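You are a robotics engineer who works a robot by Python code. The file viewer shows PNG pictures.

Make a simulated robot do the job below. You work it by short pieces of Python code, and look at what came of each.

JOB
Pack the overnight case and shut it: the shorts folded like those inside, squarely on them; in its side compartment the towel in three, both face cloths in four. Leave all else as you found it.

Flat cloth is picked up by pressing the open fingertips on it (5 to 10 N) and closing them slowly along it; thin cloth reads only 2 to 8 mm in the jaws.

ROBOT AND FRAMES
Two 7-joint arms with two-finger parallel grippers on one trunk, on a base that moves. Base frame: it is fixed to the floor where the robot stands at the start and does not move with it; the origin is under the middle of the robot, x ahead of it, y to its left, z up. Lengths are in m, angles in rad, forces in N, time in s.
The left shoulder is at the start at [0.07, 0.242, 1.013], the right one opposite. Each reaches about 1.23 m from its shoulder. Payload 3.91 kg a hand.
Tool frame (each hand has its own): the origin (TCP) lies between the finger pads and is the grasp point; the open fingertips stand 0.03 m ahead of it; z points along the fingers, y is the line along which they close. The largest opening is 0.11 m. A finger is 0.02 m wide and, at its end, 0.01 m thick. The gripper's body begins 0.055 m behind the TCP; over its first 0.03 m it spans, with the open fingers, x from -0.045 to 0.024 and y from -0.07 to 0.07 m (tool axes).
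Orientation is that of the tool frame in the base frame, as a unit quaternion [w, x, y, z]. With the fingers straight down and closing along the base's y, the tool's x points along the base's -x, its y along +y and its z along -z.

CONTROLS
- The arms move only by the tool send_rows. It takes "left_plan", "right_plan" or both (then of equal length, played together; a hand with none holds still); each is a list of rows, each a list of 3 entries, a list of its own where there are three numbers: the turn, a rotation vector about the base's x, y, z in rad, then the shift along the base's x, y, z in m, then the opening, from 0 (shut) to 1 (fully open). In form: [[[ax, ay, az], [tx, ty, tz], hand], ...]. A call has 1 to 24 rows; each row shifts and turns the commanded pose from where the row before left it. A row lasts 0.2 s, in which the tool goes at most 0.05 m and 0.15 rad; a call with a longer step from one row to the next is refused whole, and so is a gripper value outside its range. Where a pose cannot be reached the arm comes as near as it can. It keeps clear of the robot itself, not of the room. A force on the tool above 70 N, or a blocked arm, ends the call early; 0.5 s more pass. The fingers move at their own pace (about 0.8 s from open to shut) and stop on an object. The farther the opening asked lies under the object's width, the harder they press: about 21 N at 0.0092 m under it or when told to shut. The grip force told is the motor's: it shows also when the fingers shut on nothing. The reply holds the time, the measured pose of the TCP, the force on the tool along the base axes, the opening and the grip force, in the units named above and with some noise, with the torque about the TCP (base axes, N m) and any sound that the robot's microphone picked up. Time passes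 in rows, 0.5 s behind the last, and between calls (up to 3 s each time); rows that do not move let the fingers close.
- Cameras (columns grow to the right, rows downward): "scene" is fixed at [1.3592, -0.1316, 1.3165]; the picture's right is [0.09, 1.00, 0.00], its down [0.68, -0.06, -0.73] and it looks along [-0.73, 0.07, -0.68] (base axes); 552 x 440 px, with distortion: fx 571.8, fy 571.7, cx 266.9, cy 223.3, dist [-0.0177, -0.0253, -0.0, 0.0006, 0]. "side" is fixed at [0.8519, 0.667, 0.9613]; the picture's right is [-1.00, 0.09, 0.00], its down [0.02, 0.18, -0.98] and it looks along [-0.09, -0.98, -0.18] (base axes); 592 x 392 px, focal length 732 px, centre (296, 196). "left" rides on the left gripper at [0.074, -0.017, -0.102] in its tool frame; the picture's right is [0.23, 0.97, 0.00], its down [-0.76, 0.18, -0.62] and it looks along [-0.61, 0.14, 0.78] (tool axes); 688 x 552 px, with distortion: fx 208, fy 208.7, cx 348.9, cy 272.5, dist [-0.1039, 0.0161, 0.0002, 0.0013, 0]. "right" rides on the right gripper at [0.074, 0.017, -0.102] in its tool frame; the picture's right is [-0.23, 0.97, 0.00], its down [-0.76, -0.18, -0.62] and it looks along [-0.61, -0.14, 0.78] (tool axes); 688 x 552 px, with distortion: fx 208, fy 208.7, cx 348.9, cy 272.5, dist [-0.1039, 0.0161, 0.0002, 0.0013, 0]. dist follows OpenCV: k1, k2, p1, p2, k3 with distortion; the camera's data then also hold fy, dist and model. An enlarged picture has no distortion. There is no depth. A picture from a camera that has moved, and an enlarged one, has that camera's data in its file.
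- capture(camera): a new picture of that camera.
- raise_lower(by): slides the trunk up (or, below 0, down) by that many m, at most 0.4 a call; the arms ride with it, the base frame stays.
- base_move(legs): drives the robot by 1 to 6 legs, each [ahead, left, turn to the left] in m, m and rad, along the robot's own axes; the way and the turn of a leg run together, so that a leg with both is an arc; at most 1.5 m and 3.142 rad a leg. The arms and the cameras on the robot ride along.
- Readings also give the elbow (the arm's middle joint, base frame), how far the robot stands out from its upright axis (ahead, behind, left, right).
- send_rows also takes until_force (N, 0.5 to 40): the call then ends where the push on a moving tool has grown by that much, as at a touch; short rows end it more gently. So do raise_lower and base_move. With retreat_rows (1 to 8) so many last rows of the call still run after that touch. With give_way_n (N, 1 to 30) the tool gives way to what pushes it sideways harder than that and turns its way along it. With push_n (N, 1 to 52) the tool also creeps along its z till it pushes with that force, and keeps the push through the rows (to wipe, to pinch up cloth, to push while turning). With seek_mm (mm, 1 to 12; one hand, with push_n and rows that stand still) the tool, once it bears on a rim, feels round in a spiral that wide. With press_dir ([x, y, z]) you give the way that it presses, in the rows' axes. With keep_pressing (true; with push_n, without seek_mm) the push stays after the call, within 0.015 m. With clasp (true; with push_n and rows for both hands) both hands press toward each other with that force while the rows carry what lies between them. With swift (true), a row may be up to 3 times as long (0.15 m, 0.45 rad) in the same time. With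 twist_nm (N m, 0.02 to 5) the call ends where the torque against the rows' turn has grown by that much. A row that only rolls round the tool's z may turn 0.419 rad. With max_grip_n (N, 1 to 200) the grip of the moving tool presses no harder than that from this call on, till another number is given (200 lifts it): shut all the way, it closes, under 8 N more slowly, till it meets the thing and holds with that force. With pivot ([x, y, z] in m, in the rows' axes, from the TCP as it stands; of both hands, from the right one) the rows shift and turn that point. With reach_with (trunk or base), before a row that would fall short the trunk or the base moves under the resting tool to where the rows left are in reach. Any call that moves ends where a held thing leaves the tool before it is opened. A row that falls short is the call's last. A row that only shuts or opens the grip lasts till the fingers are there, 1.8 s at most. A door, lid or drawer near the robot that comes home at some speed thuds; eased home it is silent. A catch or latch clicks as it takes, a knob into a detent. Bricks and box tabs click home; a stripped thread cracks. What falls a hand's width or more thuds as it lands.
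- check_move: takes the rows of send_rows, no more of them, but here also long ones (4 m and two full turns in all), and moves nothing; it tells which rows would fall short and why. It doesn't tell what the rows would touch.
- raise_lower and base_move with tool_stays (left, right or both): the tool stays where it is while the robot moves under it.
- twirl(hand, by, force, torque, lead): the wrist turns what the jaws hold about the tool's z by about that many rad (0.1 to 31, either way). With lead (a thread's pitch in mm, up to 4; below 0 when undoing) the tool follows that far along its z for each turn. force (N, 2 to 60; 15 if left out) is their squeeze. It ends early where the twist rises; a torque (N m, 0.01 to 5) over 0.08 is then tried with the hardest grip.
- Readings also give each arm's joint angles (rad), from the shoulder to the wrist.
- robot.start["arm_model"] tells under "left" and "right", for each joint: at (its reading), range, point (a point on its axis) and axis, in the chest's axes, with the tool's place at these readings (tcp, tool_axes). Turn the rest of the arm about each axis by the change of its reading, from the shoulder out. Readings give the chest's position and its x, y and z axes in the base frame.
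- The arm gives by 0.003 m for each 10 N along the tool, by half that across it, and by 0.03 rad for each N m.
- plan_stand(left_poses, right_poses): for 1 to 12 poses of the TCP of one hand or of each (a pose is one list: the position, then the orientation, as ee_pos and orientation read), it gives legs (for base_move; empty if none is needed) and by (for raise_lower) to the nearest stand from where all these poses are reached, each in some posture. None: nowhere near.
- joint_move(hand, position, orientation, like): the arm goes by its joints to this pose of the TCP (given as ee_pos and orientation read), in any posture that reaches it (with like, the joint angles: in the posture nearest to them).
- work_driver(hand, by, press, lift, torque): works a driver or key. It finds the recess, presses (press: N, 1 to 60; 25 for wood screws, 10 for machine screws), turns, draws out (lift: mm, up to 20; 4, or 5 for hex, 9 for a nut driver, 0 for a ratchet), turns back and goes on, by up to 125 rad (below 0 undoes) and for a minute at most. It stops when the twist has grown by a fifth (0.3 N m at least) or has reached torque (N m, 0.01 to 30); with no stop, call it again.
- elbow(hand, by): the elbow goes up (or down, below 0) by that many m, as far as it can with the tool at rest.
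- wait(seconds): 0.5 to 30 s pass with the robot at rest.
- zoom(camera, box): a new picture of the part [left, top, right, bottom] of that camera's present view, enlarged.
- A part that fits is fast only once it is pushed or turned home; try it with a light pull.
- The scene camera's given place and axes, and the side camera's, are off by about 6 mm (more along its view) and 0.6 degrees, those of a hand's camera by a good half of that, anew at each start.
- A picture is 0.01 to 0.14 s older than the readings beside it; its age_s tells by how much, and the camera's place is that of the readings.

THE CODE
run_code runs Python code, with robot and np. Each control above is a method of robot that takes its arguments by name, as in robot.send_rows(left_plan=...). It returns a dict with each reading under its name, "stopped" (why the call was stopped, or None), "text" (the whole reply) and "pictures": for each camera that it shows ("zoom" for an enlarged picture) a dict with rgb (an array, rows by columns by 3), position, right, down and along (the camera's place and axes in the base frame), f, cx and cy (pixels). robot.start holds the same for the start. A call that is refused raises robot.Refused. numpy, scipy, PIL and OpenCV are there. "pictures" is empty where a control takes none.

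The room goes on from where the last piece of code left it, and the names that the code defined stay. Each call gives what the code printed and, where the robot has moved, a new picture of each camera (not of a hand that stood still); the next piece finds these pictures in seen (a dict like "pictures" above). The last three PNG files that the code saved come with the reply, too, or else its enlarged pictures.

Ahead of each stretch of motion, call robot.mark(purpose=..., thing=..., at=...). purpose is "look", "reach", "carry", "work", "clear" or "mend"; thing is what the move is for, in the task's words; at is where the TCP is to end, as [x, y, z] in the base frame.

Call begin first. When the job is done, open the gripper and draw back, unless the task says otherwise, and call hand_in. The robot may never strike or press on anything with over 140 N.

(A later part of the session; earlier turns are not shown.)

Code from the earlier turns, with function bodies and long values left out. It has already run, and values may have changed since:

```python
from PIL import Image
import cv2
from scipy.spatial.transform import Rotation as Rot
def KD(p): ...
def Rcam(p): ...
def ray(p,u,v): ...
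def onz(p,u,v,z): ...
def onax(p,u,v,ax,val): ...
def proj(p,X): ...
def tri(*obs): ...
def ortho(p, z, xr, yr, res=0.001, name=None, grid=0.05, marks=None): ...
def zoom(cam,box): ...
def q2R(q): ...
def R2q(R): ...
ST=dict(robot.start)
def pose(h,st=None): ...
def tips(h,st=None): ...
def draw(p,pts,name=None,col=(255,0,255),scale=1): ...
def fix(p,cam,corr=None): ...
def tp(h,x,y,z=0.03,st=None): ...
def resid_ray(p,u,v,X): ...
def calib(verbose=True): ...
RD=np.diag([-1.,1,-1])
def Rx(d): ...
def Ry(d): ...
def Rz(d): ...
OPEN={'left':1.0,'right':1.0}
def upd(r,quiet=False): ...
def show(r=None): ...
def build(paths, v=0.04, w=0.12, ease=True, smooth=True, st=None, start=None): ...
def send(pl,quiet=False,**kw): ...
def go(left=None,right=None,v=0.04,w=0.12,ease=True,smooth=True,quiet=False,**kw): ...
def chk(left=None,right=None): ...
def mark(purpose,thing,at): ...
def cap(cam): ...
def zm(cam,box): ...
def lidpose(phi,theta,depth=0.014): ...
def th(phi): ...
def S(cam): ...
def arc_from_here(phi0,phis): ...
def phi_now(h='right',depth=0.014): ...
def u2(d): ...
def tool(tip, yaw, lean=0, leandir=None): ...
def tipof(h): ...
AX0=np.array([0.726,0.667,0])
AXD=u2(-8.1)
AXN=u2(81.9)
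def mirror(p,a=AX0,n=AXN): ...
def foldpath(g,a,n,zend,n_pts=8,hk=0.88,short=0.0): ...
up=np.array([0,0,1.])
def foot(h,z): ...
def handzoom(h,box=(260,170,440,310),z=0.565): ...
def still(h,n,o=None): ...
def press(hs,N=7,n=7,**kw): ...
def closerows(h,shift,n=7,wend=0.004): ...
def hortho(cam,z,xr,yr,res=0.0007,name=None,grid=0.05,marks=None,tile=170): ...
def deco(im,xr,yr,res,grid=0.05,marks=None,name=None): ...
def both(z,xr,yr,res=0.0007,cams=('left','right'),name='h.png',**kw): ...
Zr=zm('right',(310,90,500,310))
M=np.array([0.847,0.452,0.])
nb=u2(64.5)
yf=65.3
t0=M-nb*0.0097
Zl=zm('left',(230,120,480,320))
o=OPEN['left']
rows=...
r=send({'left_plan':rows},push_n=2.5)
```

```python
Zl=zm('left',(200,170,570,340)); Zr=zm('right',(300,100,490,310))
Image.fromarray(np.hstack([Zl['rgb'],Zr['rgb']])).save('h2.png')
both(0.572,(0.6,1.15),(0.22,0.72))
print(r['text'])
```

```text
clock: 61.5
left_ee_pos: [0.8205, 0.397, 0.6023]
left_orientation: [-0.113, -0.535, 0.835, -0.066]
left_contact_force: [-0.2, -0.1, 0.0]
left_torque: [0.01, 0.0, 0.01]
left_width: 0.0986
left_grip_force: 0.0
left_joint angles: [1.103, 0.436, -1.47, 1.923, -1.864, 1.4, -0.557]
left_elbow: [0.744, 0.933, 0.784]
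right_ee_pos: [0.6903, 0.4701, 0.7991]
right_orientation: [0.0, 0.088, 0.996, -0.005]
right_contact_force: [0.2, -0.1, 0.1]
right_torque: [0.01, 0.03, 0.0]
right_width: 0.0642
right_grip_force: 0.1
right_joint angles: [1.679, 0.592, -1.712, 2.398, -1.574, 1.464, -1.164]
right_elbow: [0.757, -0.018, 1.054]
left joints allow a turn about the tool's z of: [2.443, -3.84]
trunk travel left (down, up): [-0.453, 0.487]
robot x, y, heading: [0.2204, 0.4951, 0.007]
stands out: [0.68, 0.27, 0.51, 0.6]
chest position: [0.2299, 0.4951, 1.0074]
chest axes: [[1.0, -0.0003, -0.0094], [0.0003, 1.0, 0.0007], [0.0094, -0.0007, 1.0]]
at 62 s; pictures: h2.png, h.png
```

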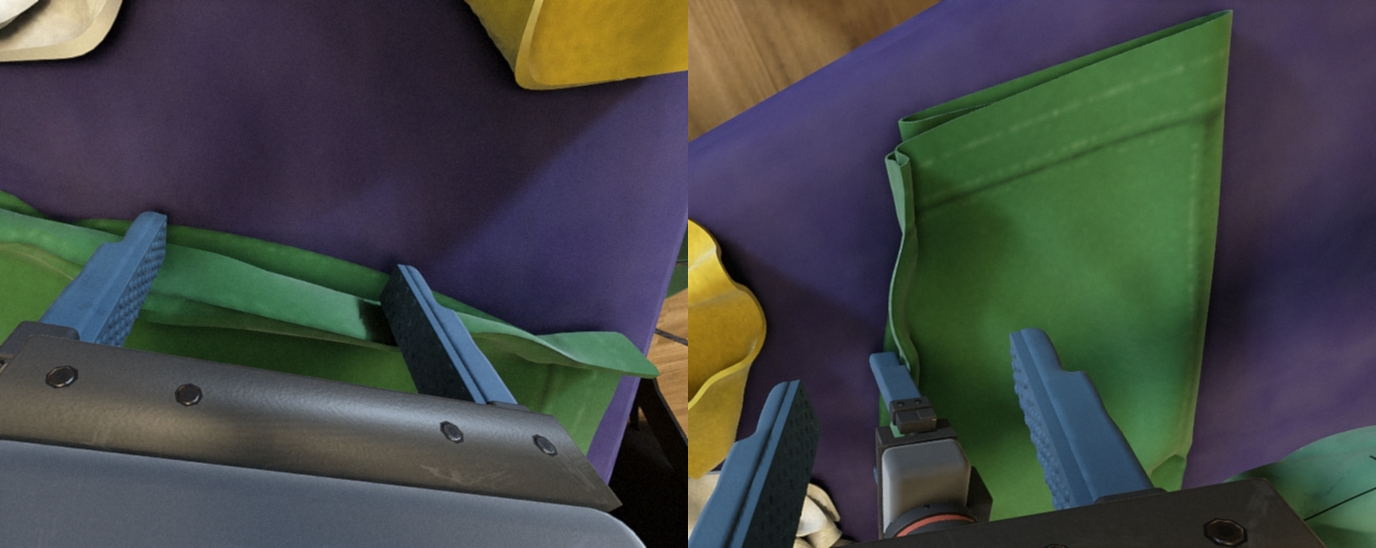

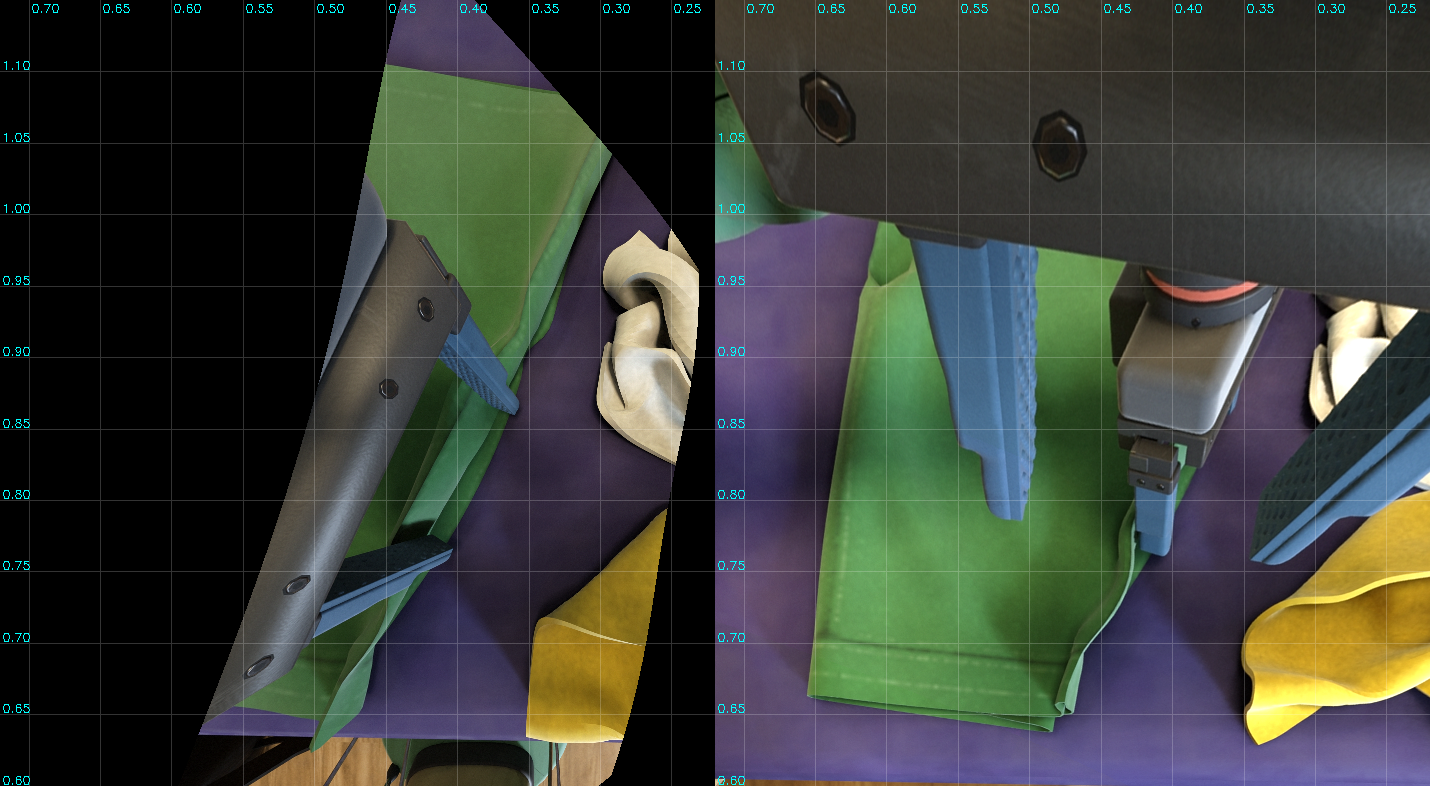

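```python
tL=tipof('left')
mark('clear','shorts',tool([0.88,0.40,0.70],70)[0])
r=go(left=[(*tool(tL-nb*0.014+up*0.001,yf,15,64.5),None),(*tool(tL-nb*0.022+up*0.035,yf,12,64.5),None),(*tool([0.88,0.38,0.71],75),None)],v=[.008,.02,.04])
both(0.568,(0.6,1.15),(0.22,0.72))
```

```text
t=63.8 stopped=None
 left: p=[0.8797, 0.3797, 0.7402] F=[0.0, -0.1, -0.1] w=0.0986 g=0.0
 right: p=[0.6903, 0.47, 0.799] F=[0.2, 0.0, 0.0] w=0.0642 g=0.1
  > left joints allow a turn about the tool's z of: [2.618, -3.491]
at 64 s; pictures: scene, left, side, h.png
```

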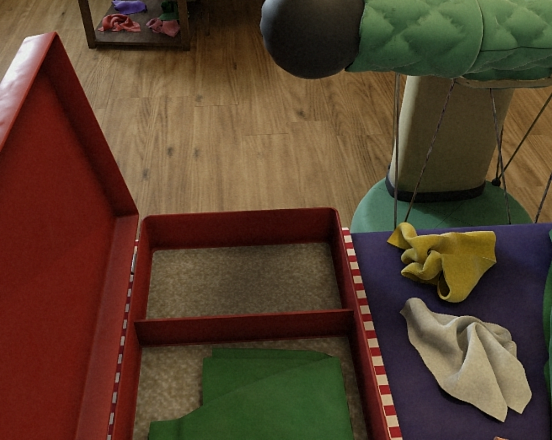

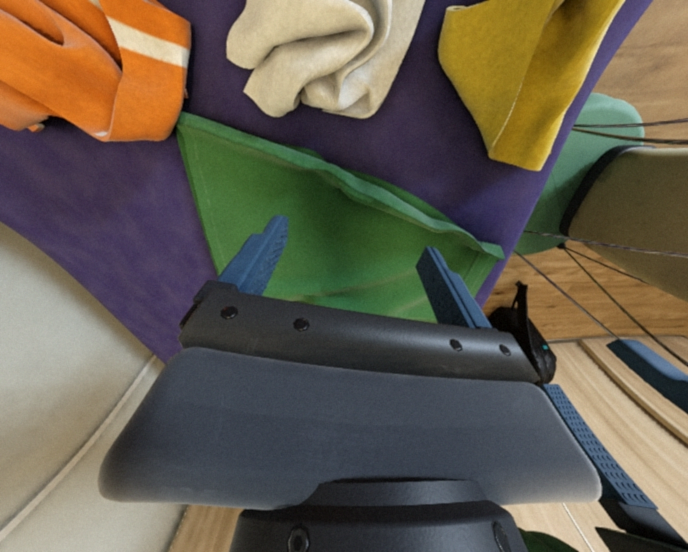

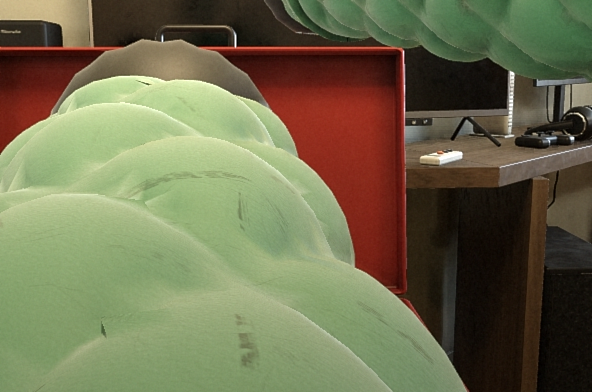

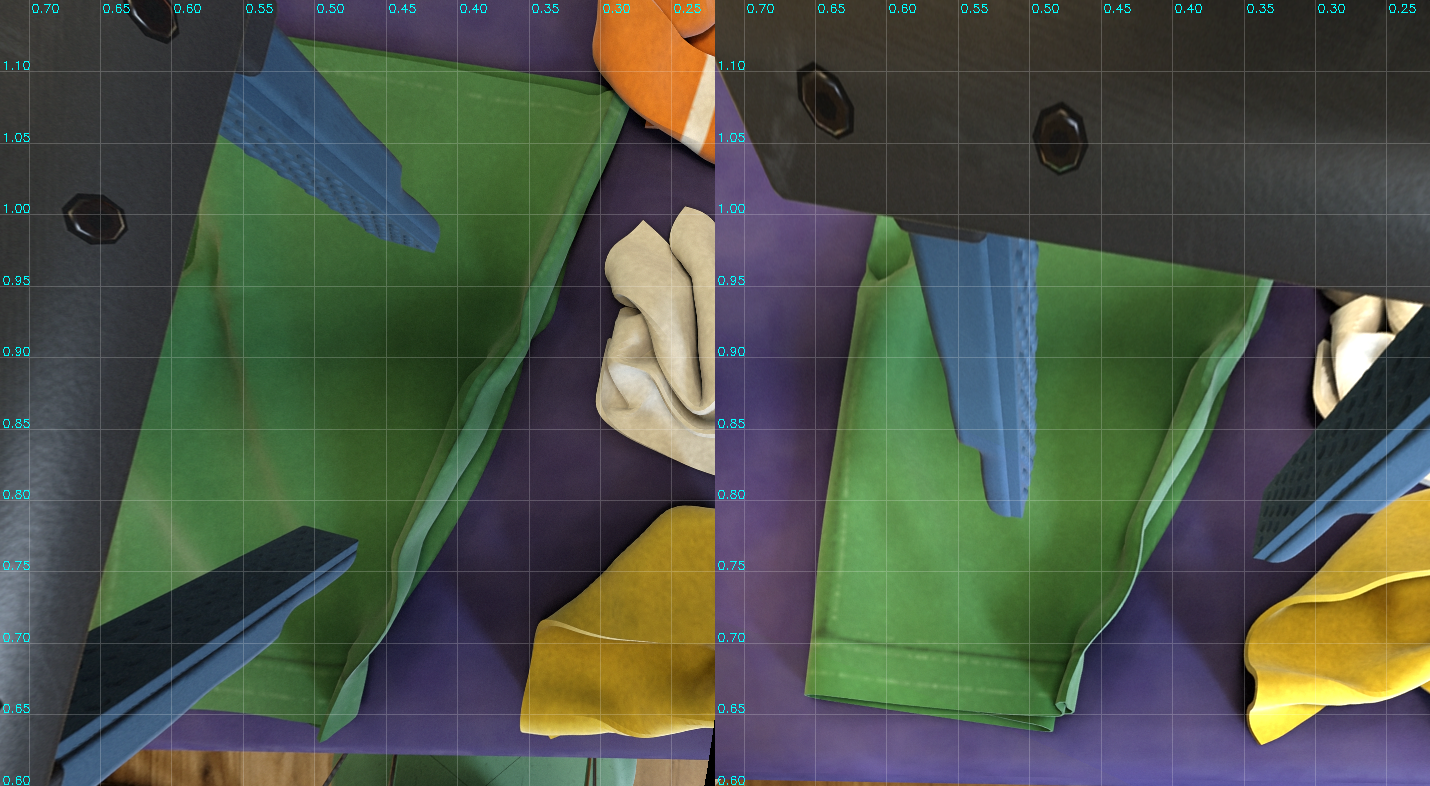

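```python
def tool2(tip,yaw,fwd=0,side=0,ax=AXD):
    # lean by fwd (deg) toward ax, and by side (deg) toward the left of ax
    n=np.cross(up,ax)
    R=Rot.from_rotvec(n*np.radians(fwd)).as_matrix()@Rot.from_rotvec(-ax*np.radians(side)).as_matrix()@Rz(yaw)@RD
    return np.array(tip,float)-R[:,2]*0.03,R
W1=0.038
hemL=np.array([1.127,0.537,0.565]); hemR=np.array([1.0965,0.335,0.565])
cL=hemL+AXD*(0.005-W1/2); cR=hemR+AXD*(0.005-W1/2)
YL,YR=81.9,-98.1; SL,SR=12,-5
wl=[(*tool2([1.02,0.52,0.72],YL,3,8),.5),(*tool2([1.10,0.56,0.67],YL,6,SL),W1/.11),(*tool2(cL+up*0.06,YL,6,SL),W1/.11),(*tool2(cL+up*0.018,YL,6,SL),W1/.11)]
wr=[(*tool2([0.78,0.34,0.76],-50),.45),(*tool2([1.0,0.32,0.71],YR,4,SR),W1/.11),(*tool2(cR+up*0.065,YR,6,SR),W1/.11),(*tool2(cR+up*0.018,YR,6,SR),W1/.11)]
A2=AX0+AXD*0.208
gL=cL-AXD*0.013; gR=cR-AXD*0.013
fl=foldpath(gL,A2,AXD,0.586); fr=foldpath(gR,A2,AXD,0.586)
w2l=[(*tool2(q,YL,6-51*t,SL),0) for t,q in fl]; w2r=[(*tool2(q,YR,6-51*t,SR),0) for t,q in fr]
chk(left=wl+w2l,right=wr+w2r);
```

```text
left hand would fall short: row 12 (row 12: joint 4, 5 at its end (1 is at the shoulder); short by 0.035 m and 0.052 rad; another posture of the arm reaches the last pose; with reach_with the robot looks for a place from which the rows are in reach)
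right hand would fall short: row 11, 12 (row 11: joint 4 at its end (1 is at the shoulder); short by 0.023 m and 0.035 rad; another posture of the arm reaches the last pose; with reach_with the robot looks for a place from which the rows are in reach)
at 64 s; pictures: scene, side
```

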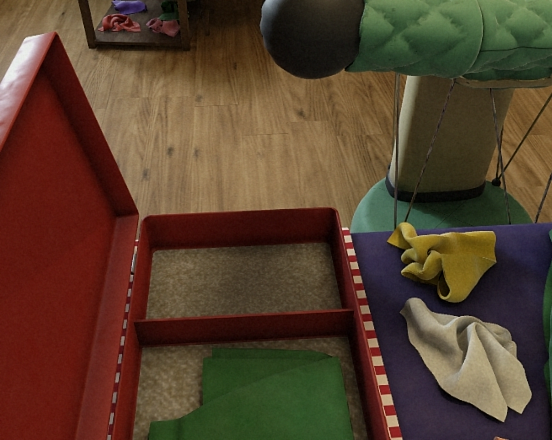

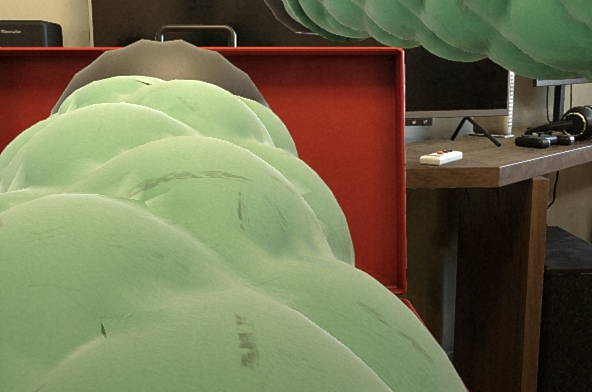

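```python
for e in (35,28,22):
    w2l=[(*tool2(q,YL,6-(6+e)*t,SL),0) for t,q in fl]; w2r=[(*tool2(q,YR,6-(6+e)*t,SR),0) for t,q in fr]
    print(e); chk(left=wl+w2l,right=wr+w2r)
```

```text
35
every row is in reach
28
every row is in reach
22
every row is in reach
at 64 s; pictures: scene, side
```

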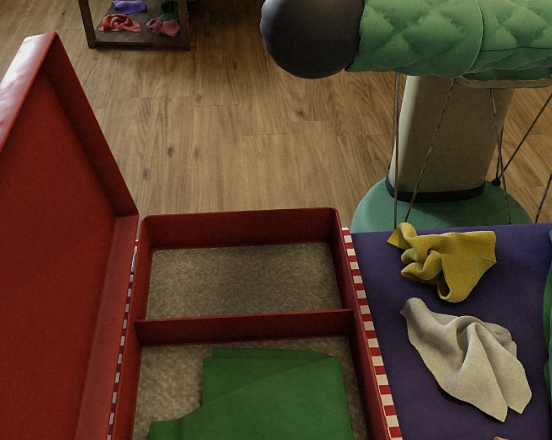

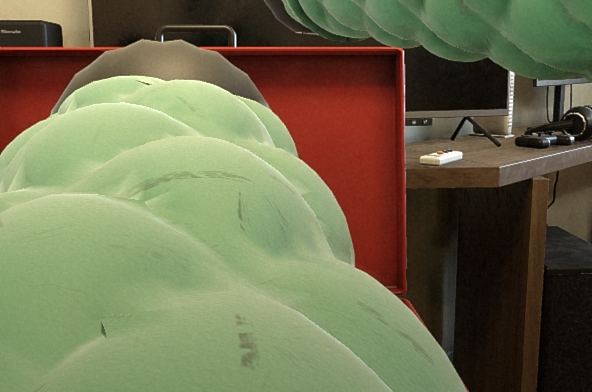

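```python
mark('reach','hems of the shorts',wl[-1][0])
r=go(left=wl,right=wr,v=[.04,.04,.035,.022],w=0.135)
print(ST['left_elbow'],ST['right_elbow'])
Zl,a=handzoom('left',(240,150,460,320),0.566); Zr,b=handzoom('right',(240,150,460,320),0.566)
Image.fromarray(np.hstack([a,b])).save('h.png')
```

```text
t=68.5 stopped=None
 left: p=[1.1168, 0.5443, 0.6115] F=[0.2, 0.0, 0.1] w=0.0378 g=0.2
 right: p=[1.0852, 0.3337, 0.6143] F=[0.1, 0.1, 0.3] w=0.0381 g=0.0
  > left joints allow a turn about the tool's z of: [2.094, -3.84]
  > right joints allow a turn about the tool's z of: [3.665, -2.269]
[0.77, 0.925, 0.836] [0.751, -0.025, 0.946]
at 68 s; pictures: scene, right, left, side, h.png
```

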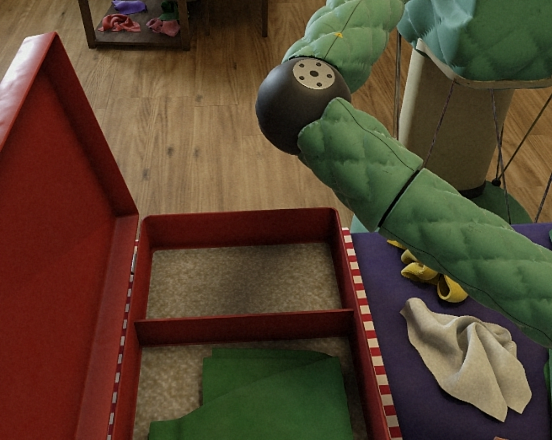

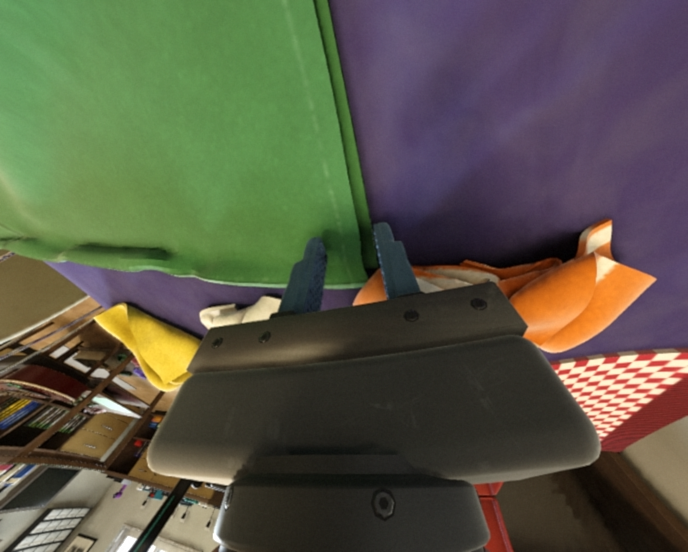

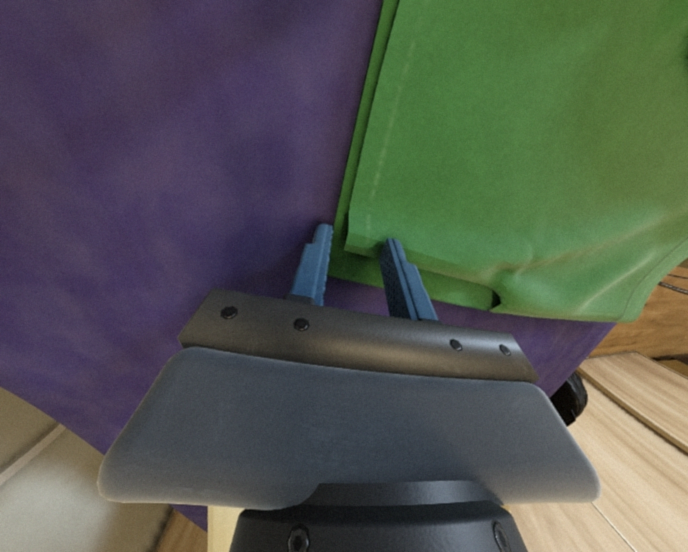

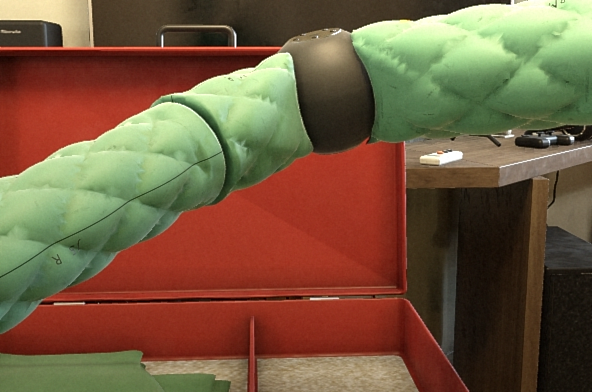

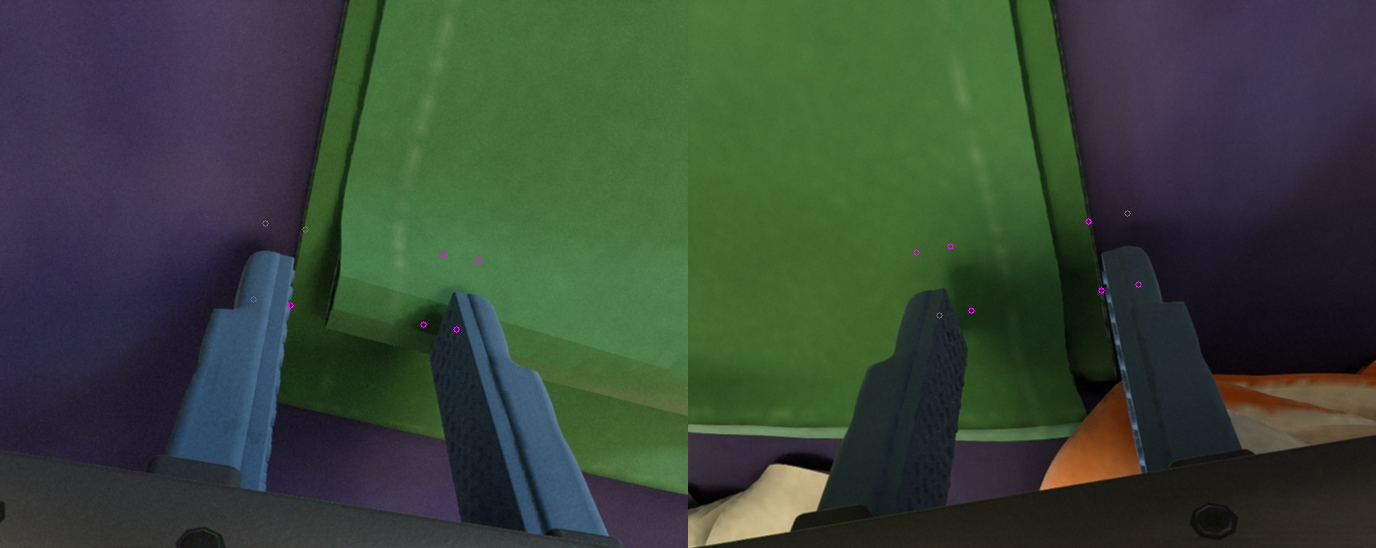

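```python
W1=0.042
pl,Rl=pose('left'); pr,Rr=pose('right')
mark('reach','hems of the shorts',pl-up*0.015)
go(left=[(pl+Rl[:,2]*0.009+AXD*0.002-AXN*0.006,None,W1/.11)],right=[(pr+Rr[:,2]*0.011+AXD*0.002,None,W1/.11)],v=0.006,quiet=True)
r=press(['left','right'],7,6)
print(tipof('left'),tipof('right'),ST['left_torque'],ST['right_torque'])
r=send({'left_plan':closerows('left',-AXD*0.013,wend=0.007),'right_plan':closerows('right',-AXD*0.013,wend=0.007)},push_n=7)
print(tipof('left'),tipof('right'))
Zl=zm('left',(260,150,440,300)); Zr=zm('right',(260,150,440,300))
Image.fromarray(np.hstack([Zl['rgb'],Zr['rgb']])).save('h.png')
```

```text
t=71.0 stopped=None
 left: p=[1.1158, 0.5353, 0.6003] F=[-0.5, -0.6, 7.5] w=0.0421 g=0.7
 right: p=[1.0853, 0.3352, 0.5939] F=[-1.4, -1.1, 8.0] w=0.0418 g=0.0
  > left joints allow a turn about the tool's z of: [2.094, -3.84]
  > right joints allow a turn about the tool's z of: [3.665, -2.269]
[1.1117 0.5294 0.5712] [1.0826 0.338  0.5642] [-0.03, 0.28, 0.0] [-0.2, -0.09, -0.02]
t=73.4 stopped=None
 left: p=[1.1032, 0.5362, 0.5952] F=[3.3, -0.1, 6.0] w=0.0106 g=19.6
 right: p=[1.0736, 0.3381, 0.594] F=[2.5, 0.0, 7.7] w=0.0107 g=20.3
  > left joints allow a turn about the tool's z of: [2.094, -3.84]
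  > right joints allow a turn about the tool's z of: [3.491, -2.269]
[1.0995 0.5304 0.566 ] [1.0709 0.341  0.5643]
at 73 s; pictures: scene, right, left, side, h.png
```

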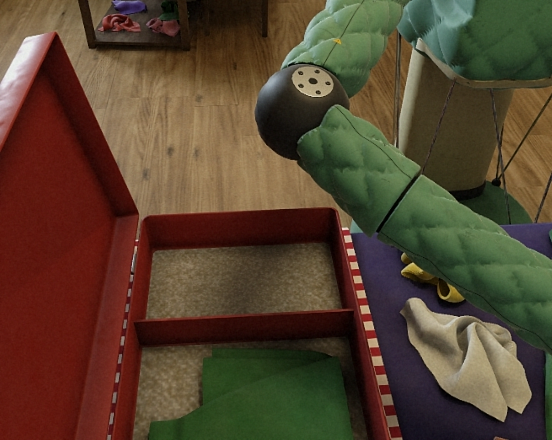

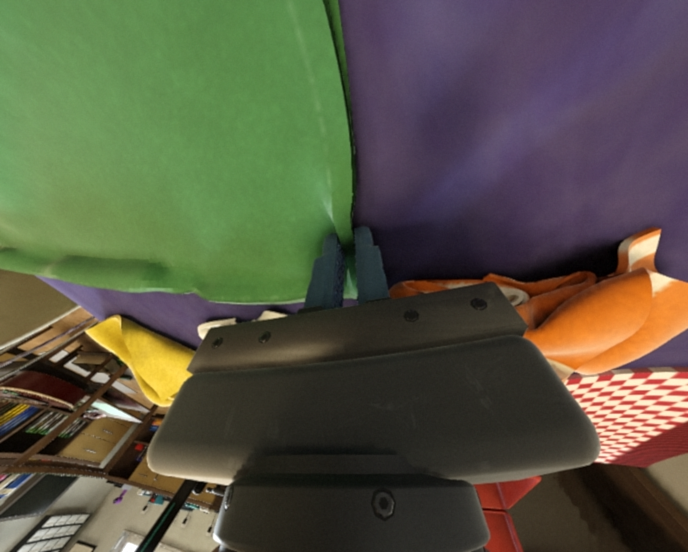

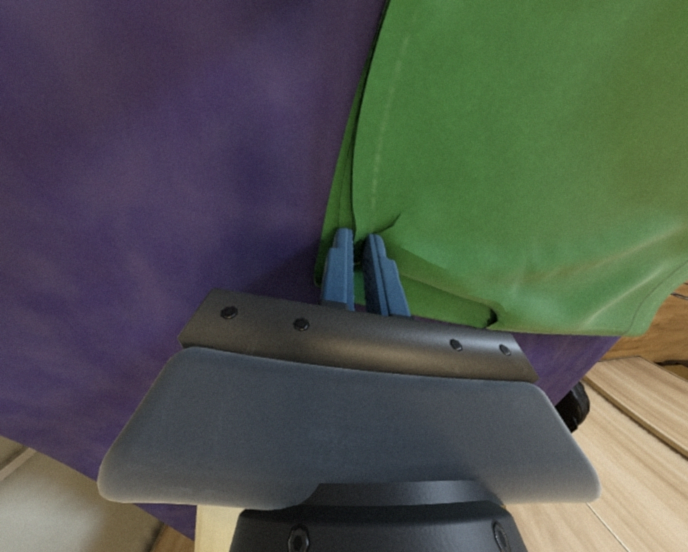

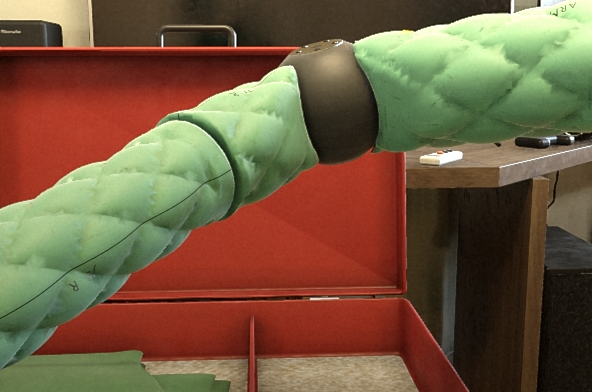

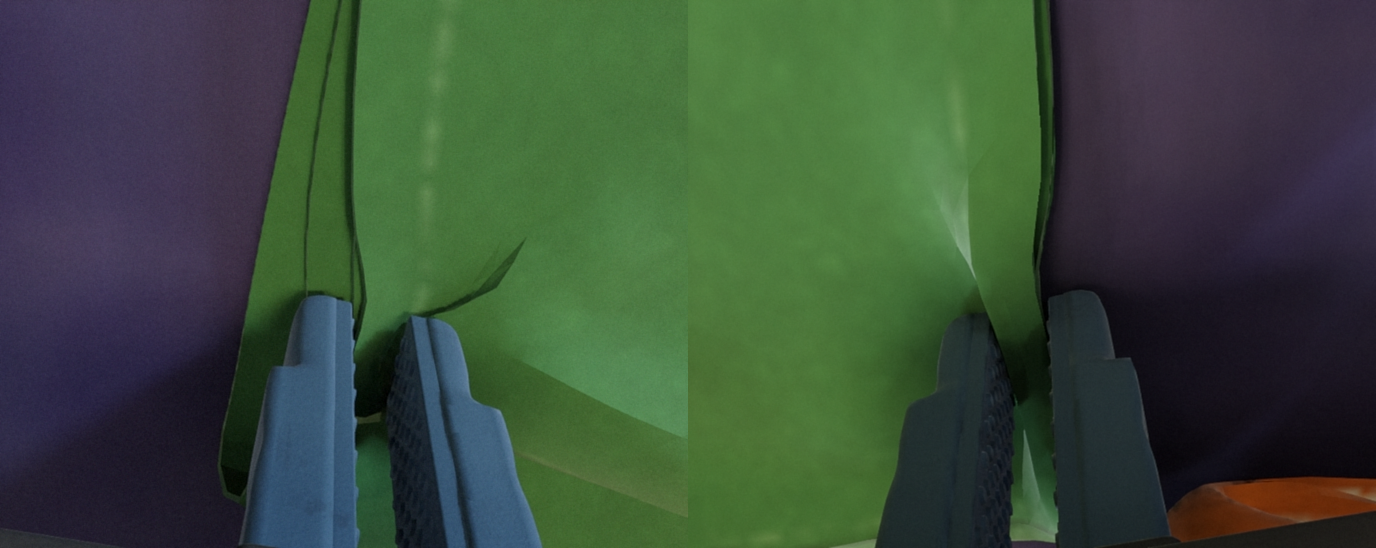

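```python
gL=tipof('left'); gR=tipof('right')
fl=foldpath(gL,A2,AXD,0.584); fr=foldpath(gR,A2,AXD,0.584)
w2l=[(*tool2(q,YL,6-41*t,SL),0) for t,q in fl]; w2r=[(*tool2(q,YR,6-41*t,SR),0) for t,q in fr]
mark('work','shorts',w2l[-1][0])
r=go(left=[(pose('left')[0]+up*0.008,None,0)]+w2l[:1],right=[(pose('right')[0]+up*0.008,None,0)]+w2r[:1],v=[0.006,0.02])
Zl=zm('left',(240,100,460,300)); Zr=zm('right',(240,100,460,300))
Image.fromarray(np.hstack([Zl['rgb'],Zr['rgb']])).save('h.png')
```

```text
t=75.2 stopped=None
 left: p=[1.0774, 0.5401, 0.6594] F=[0.3, -0.5, -0.2] w=0.0032 g=4.6
 right: p=[1.0465, 0.3411, 0.6578] F=[0.0, 0.2, 0.1] w=0.0106 g=19.6
  > left joints allow a turn about the tool's z of: [2.094, -3.84]
  > right joints allow a turn about the tool's z of: [3.491, -2.443]
at 76 s; pictures: scene, right, left, side, h.png
```

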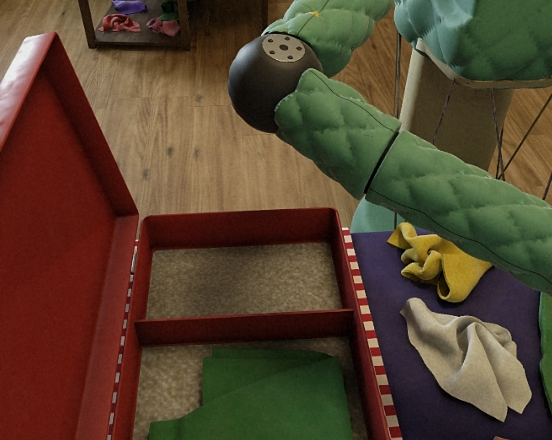

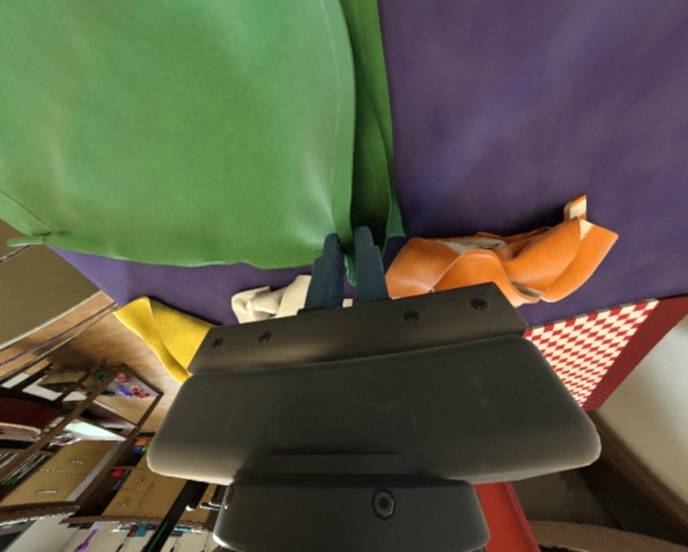

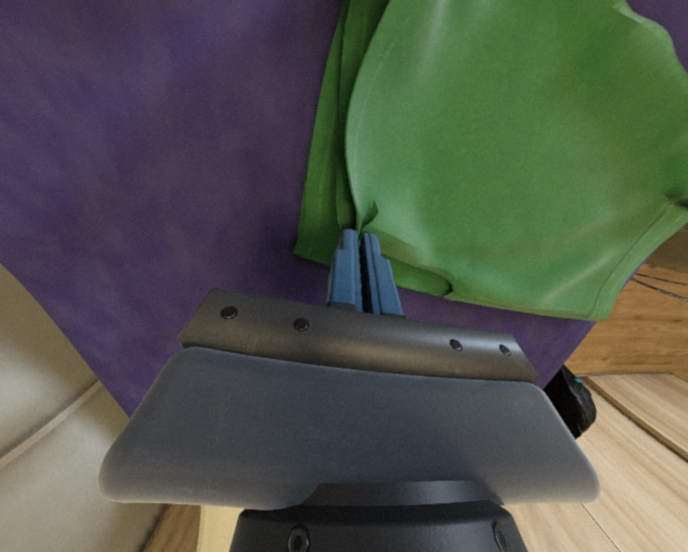

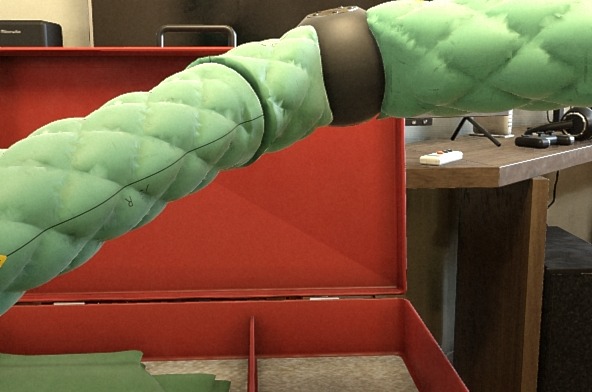

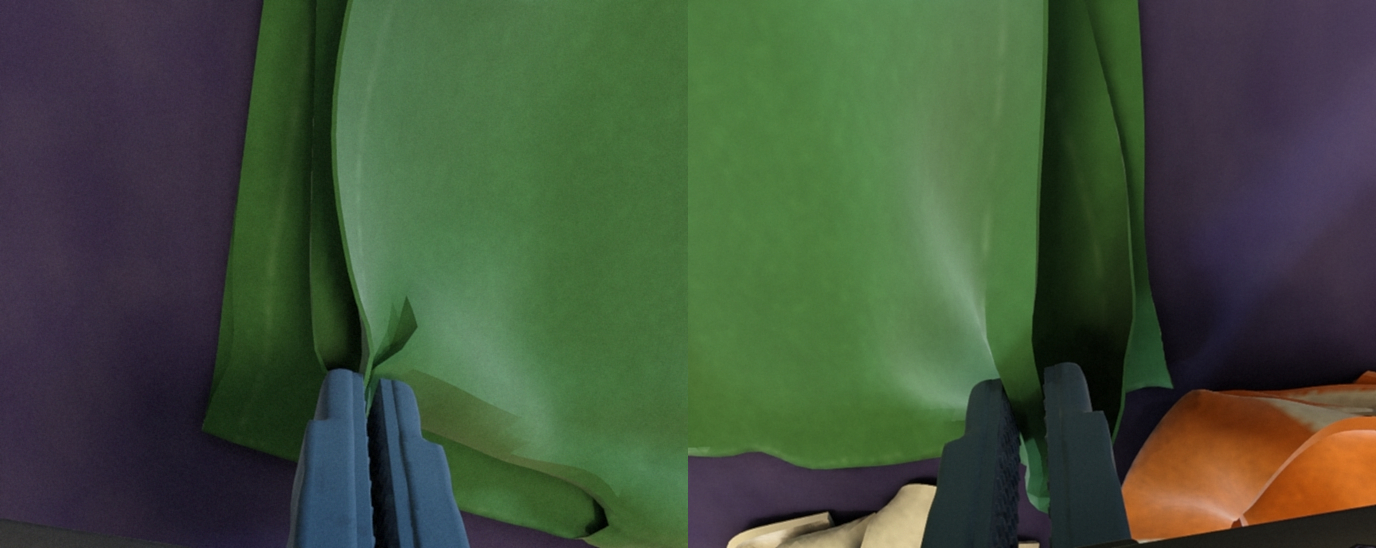

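```python
print(onz(Zr,1172-688,388,0.562),onz(Zr,1138-688,0,0.562),onz(Zl,203,430,0.562),onz(Zl,260,0,0.562))
Zl2=zm('left',(300,190,410,300)); Zr2=zm('right',(300,190,410,300))
Image.fromarray(np.hstack([Zl2['rgb'],Zr2['rgb']])).save('h.png')
r=chk(left=[(None,None,None)])
print({k:v for k,v in r.items() if k not in('text','pictures')})
```

```text
[1.0914 0.2992 0.562 ] [1.1099 0.4243 0.562 ] [1.1349 0.5713 0.562 ] [1.1121 0.4273 0.562 ]
every row is in reach
{'stopped': None, 'every row is in reach': ''}
at 76 s; pictures: scene, side, h.png
```

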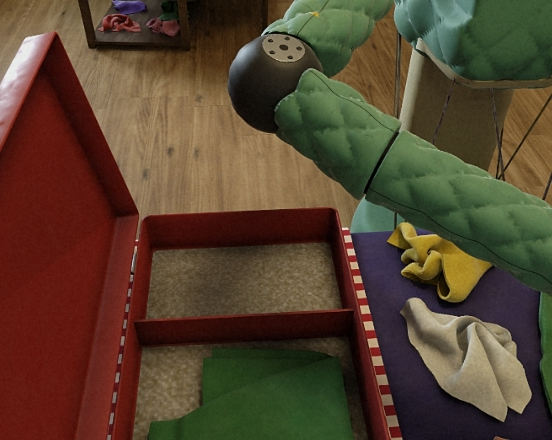

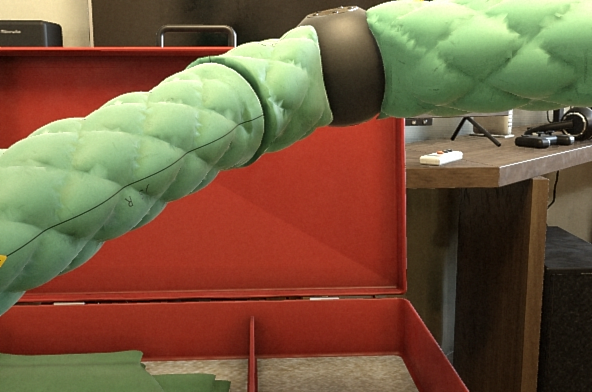

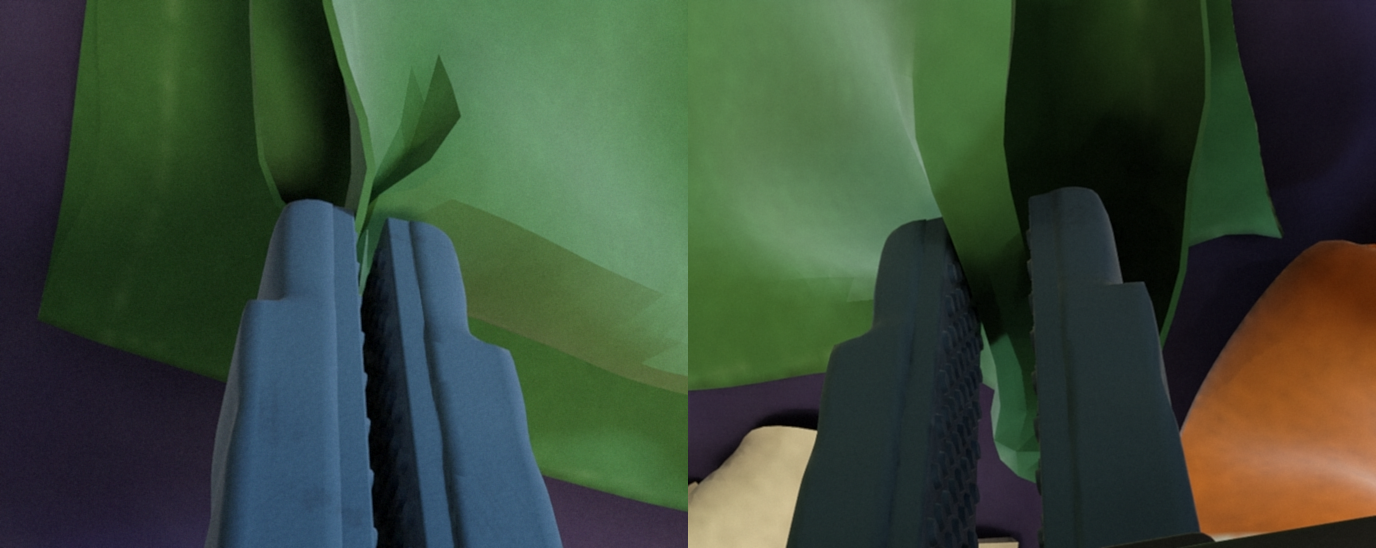

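```python
print([np.dot(q-AX0,AXD) for q in (gL,gR,fl[-1][1],fr[-1][1])])
fl=foldpath(gL,A2,AXD,0.580,short=-0.004); fr=foldpath(gR,A2,AXD,0.580,short=-0.004)
w2l=[(*tool2(q,YL,6-41*t,SL),0) for t,q in fl]; w2r=[(*tool2(q,YR,6-41*t,SR),0) for t,q in fr]
r=go(left=w2l[1:],right=w2r[1:],v=[0.028]*6+[0.02])
print(ST['left_elbow'],ST['right_elbow'])
```

```text
[np.float64(0.38903595705200783), np.float64(0.38742083970271707), np.float64(0.026964042948150167), np.float64(0.028579160297439444)]
t=80.4 stopped=None
 left: p=[0.7207, 0.5907, 0.6037] F=[-0.1, 0.3, 0.7] w=0.0034 g=5.0
 right: p=[0.6947, 0.3918, 0.6048] F=[0.5, 0.0, -0.8] w=0.0107 g=19.8
  > left joints allow a turn about the tool's z of: [3.316, -3.84]
  > right joints allow a turn about the tool's z of: [2.793, -4.014]
[0.568, 1.142, 0.778] [0.704, -0.076, 0.89]
at 81 s; pictures: scene, right, left, side
```

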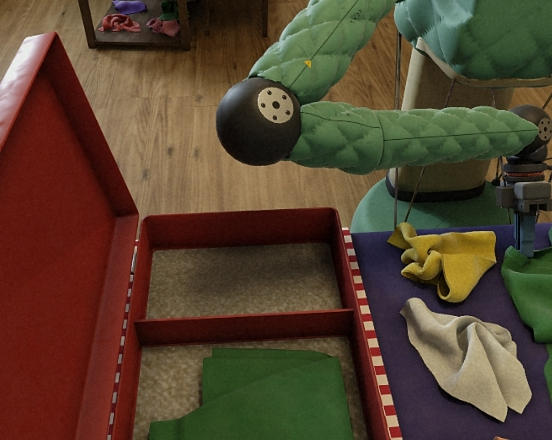

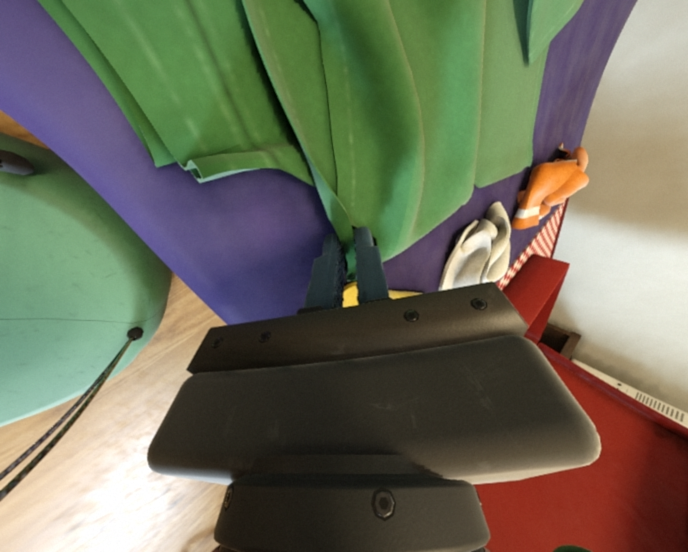

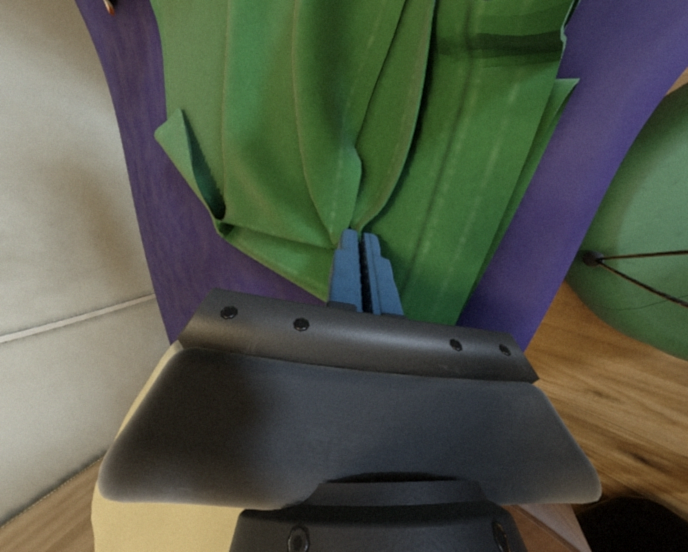

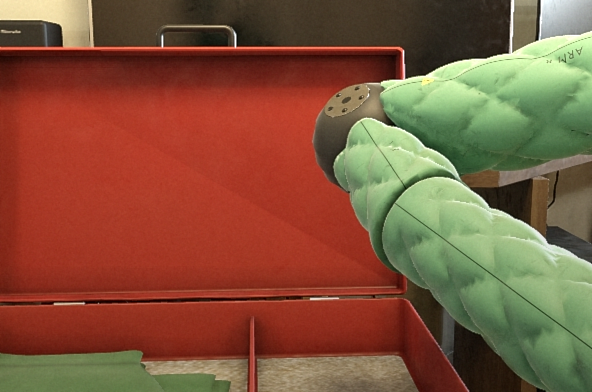

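```python
pl,Rl=pose('left'); pr,Rr=pose('right')
ml=tool2([0.86,0.57,0.76],YL,0,4); mr=tool2([0.84,0.34,0.76],YR,0,-4)
mark('clear','shorts',ml[0])
r=go(left=[(pl+up*0.003,Rl,.22),(pl-Rl[:,2]*0.04,Rl,.28),(*ml,.55)],right=[(pr+up*0.003,Rr,.26),(pr-Rr[:,2]*0.04,Rr,.3),(*mr,.55)],v=[.002,.02,.04])
both(0.57,(0.6,1.2),(0.22,0.72))
```

```text
t=82.0 stopped=None
 left: p=[0.7064, 0.5988, 0.6226] F=[-0.1, -0.2, -0.2] w=0.0283 g=0.0
 right: p=[0.6863, 0.3929, 0.6159] F=[0.6, -0.4, -0.7] w=0.0298 g=0.1
  > right hand out of reach, approached as far as the arm can: row 4 (row 4: joint 4 at its end (1 is at the shoulder); short by 0.011 m and 0.0 rad)
  > left joints allow a turn about the tool's z of: [3.316, -4.014]
  > right joints allow a turn about the tool's z of: [2.793, -4.014]
at 82 s; pictures: scene, right, left, side, h.png
```

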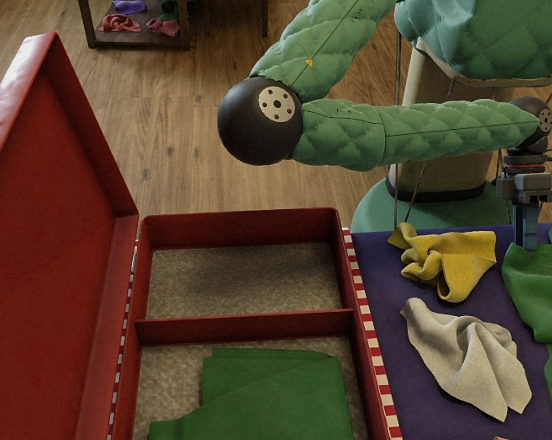

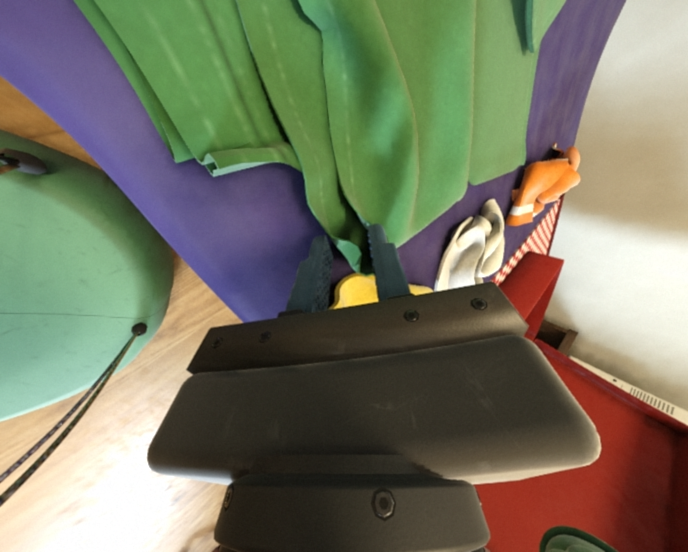

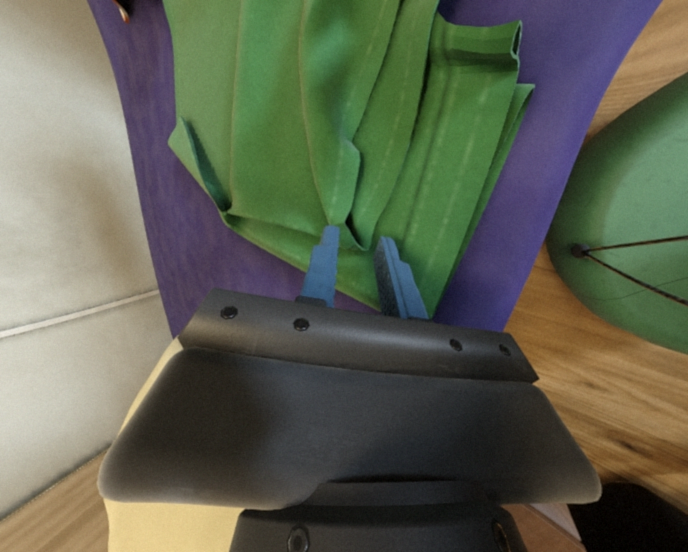

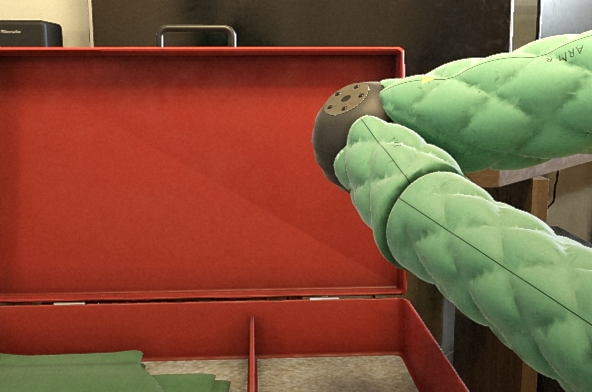

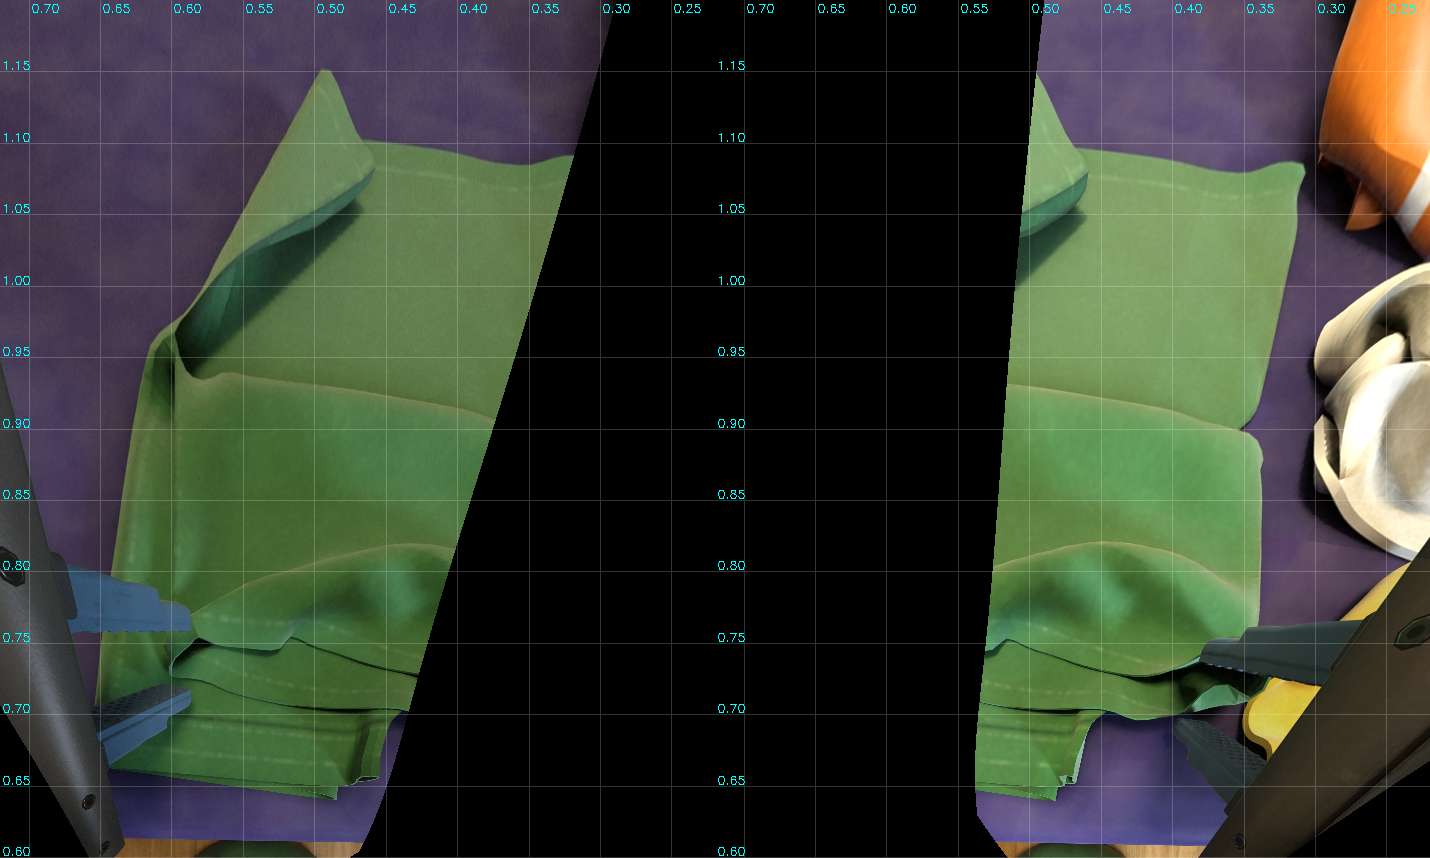

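```python
tL,tR=tipof('left'),tipof('right')
ml=tool2([0.98,0.55,0.73],YL,0,4); mr=tool2([0.95,0.33,0.73],YR,0,-4)
mark('reach','hem of the lower leg of the shorts',ml[0])
r=go(left=[(*tool2(tL+[0.015,0,0.05],YL,-25,10),.3),(*ml,.5)],right=[(*tool2(tR+[0.015,0,0.05],YR,-25,-5),.3),(*mr,.5)],v=[.025,.04])
both(0.567,(0.6,1.2),(0.22,0.72))
```

```text
t=82.8 stopped=None
 left: p=[0.7073, 0.5986, 0.6335] F=[-0.4, -0.3, 0.0] w=0.0554 g=0.1
 right: p=[0.6881, 0.3937, 0.6196] F=[0.8, -0.2, -1.0] w=0.0557 g=0.0
  > right hand out of reach, approached as far as the arm can: row 1 (row 1: joint 4 at its end (1 is at the shoulder); short by 0.008 m and 0.017 rad)
  > left joints allow a turn about the tool's z of: [3.491, -4.014]
  > right joints allow a turn about the tool's z of: [2.793, -4.014]
at 83 s; pictures: scene, right, left, side, h.png
```

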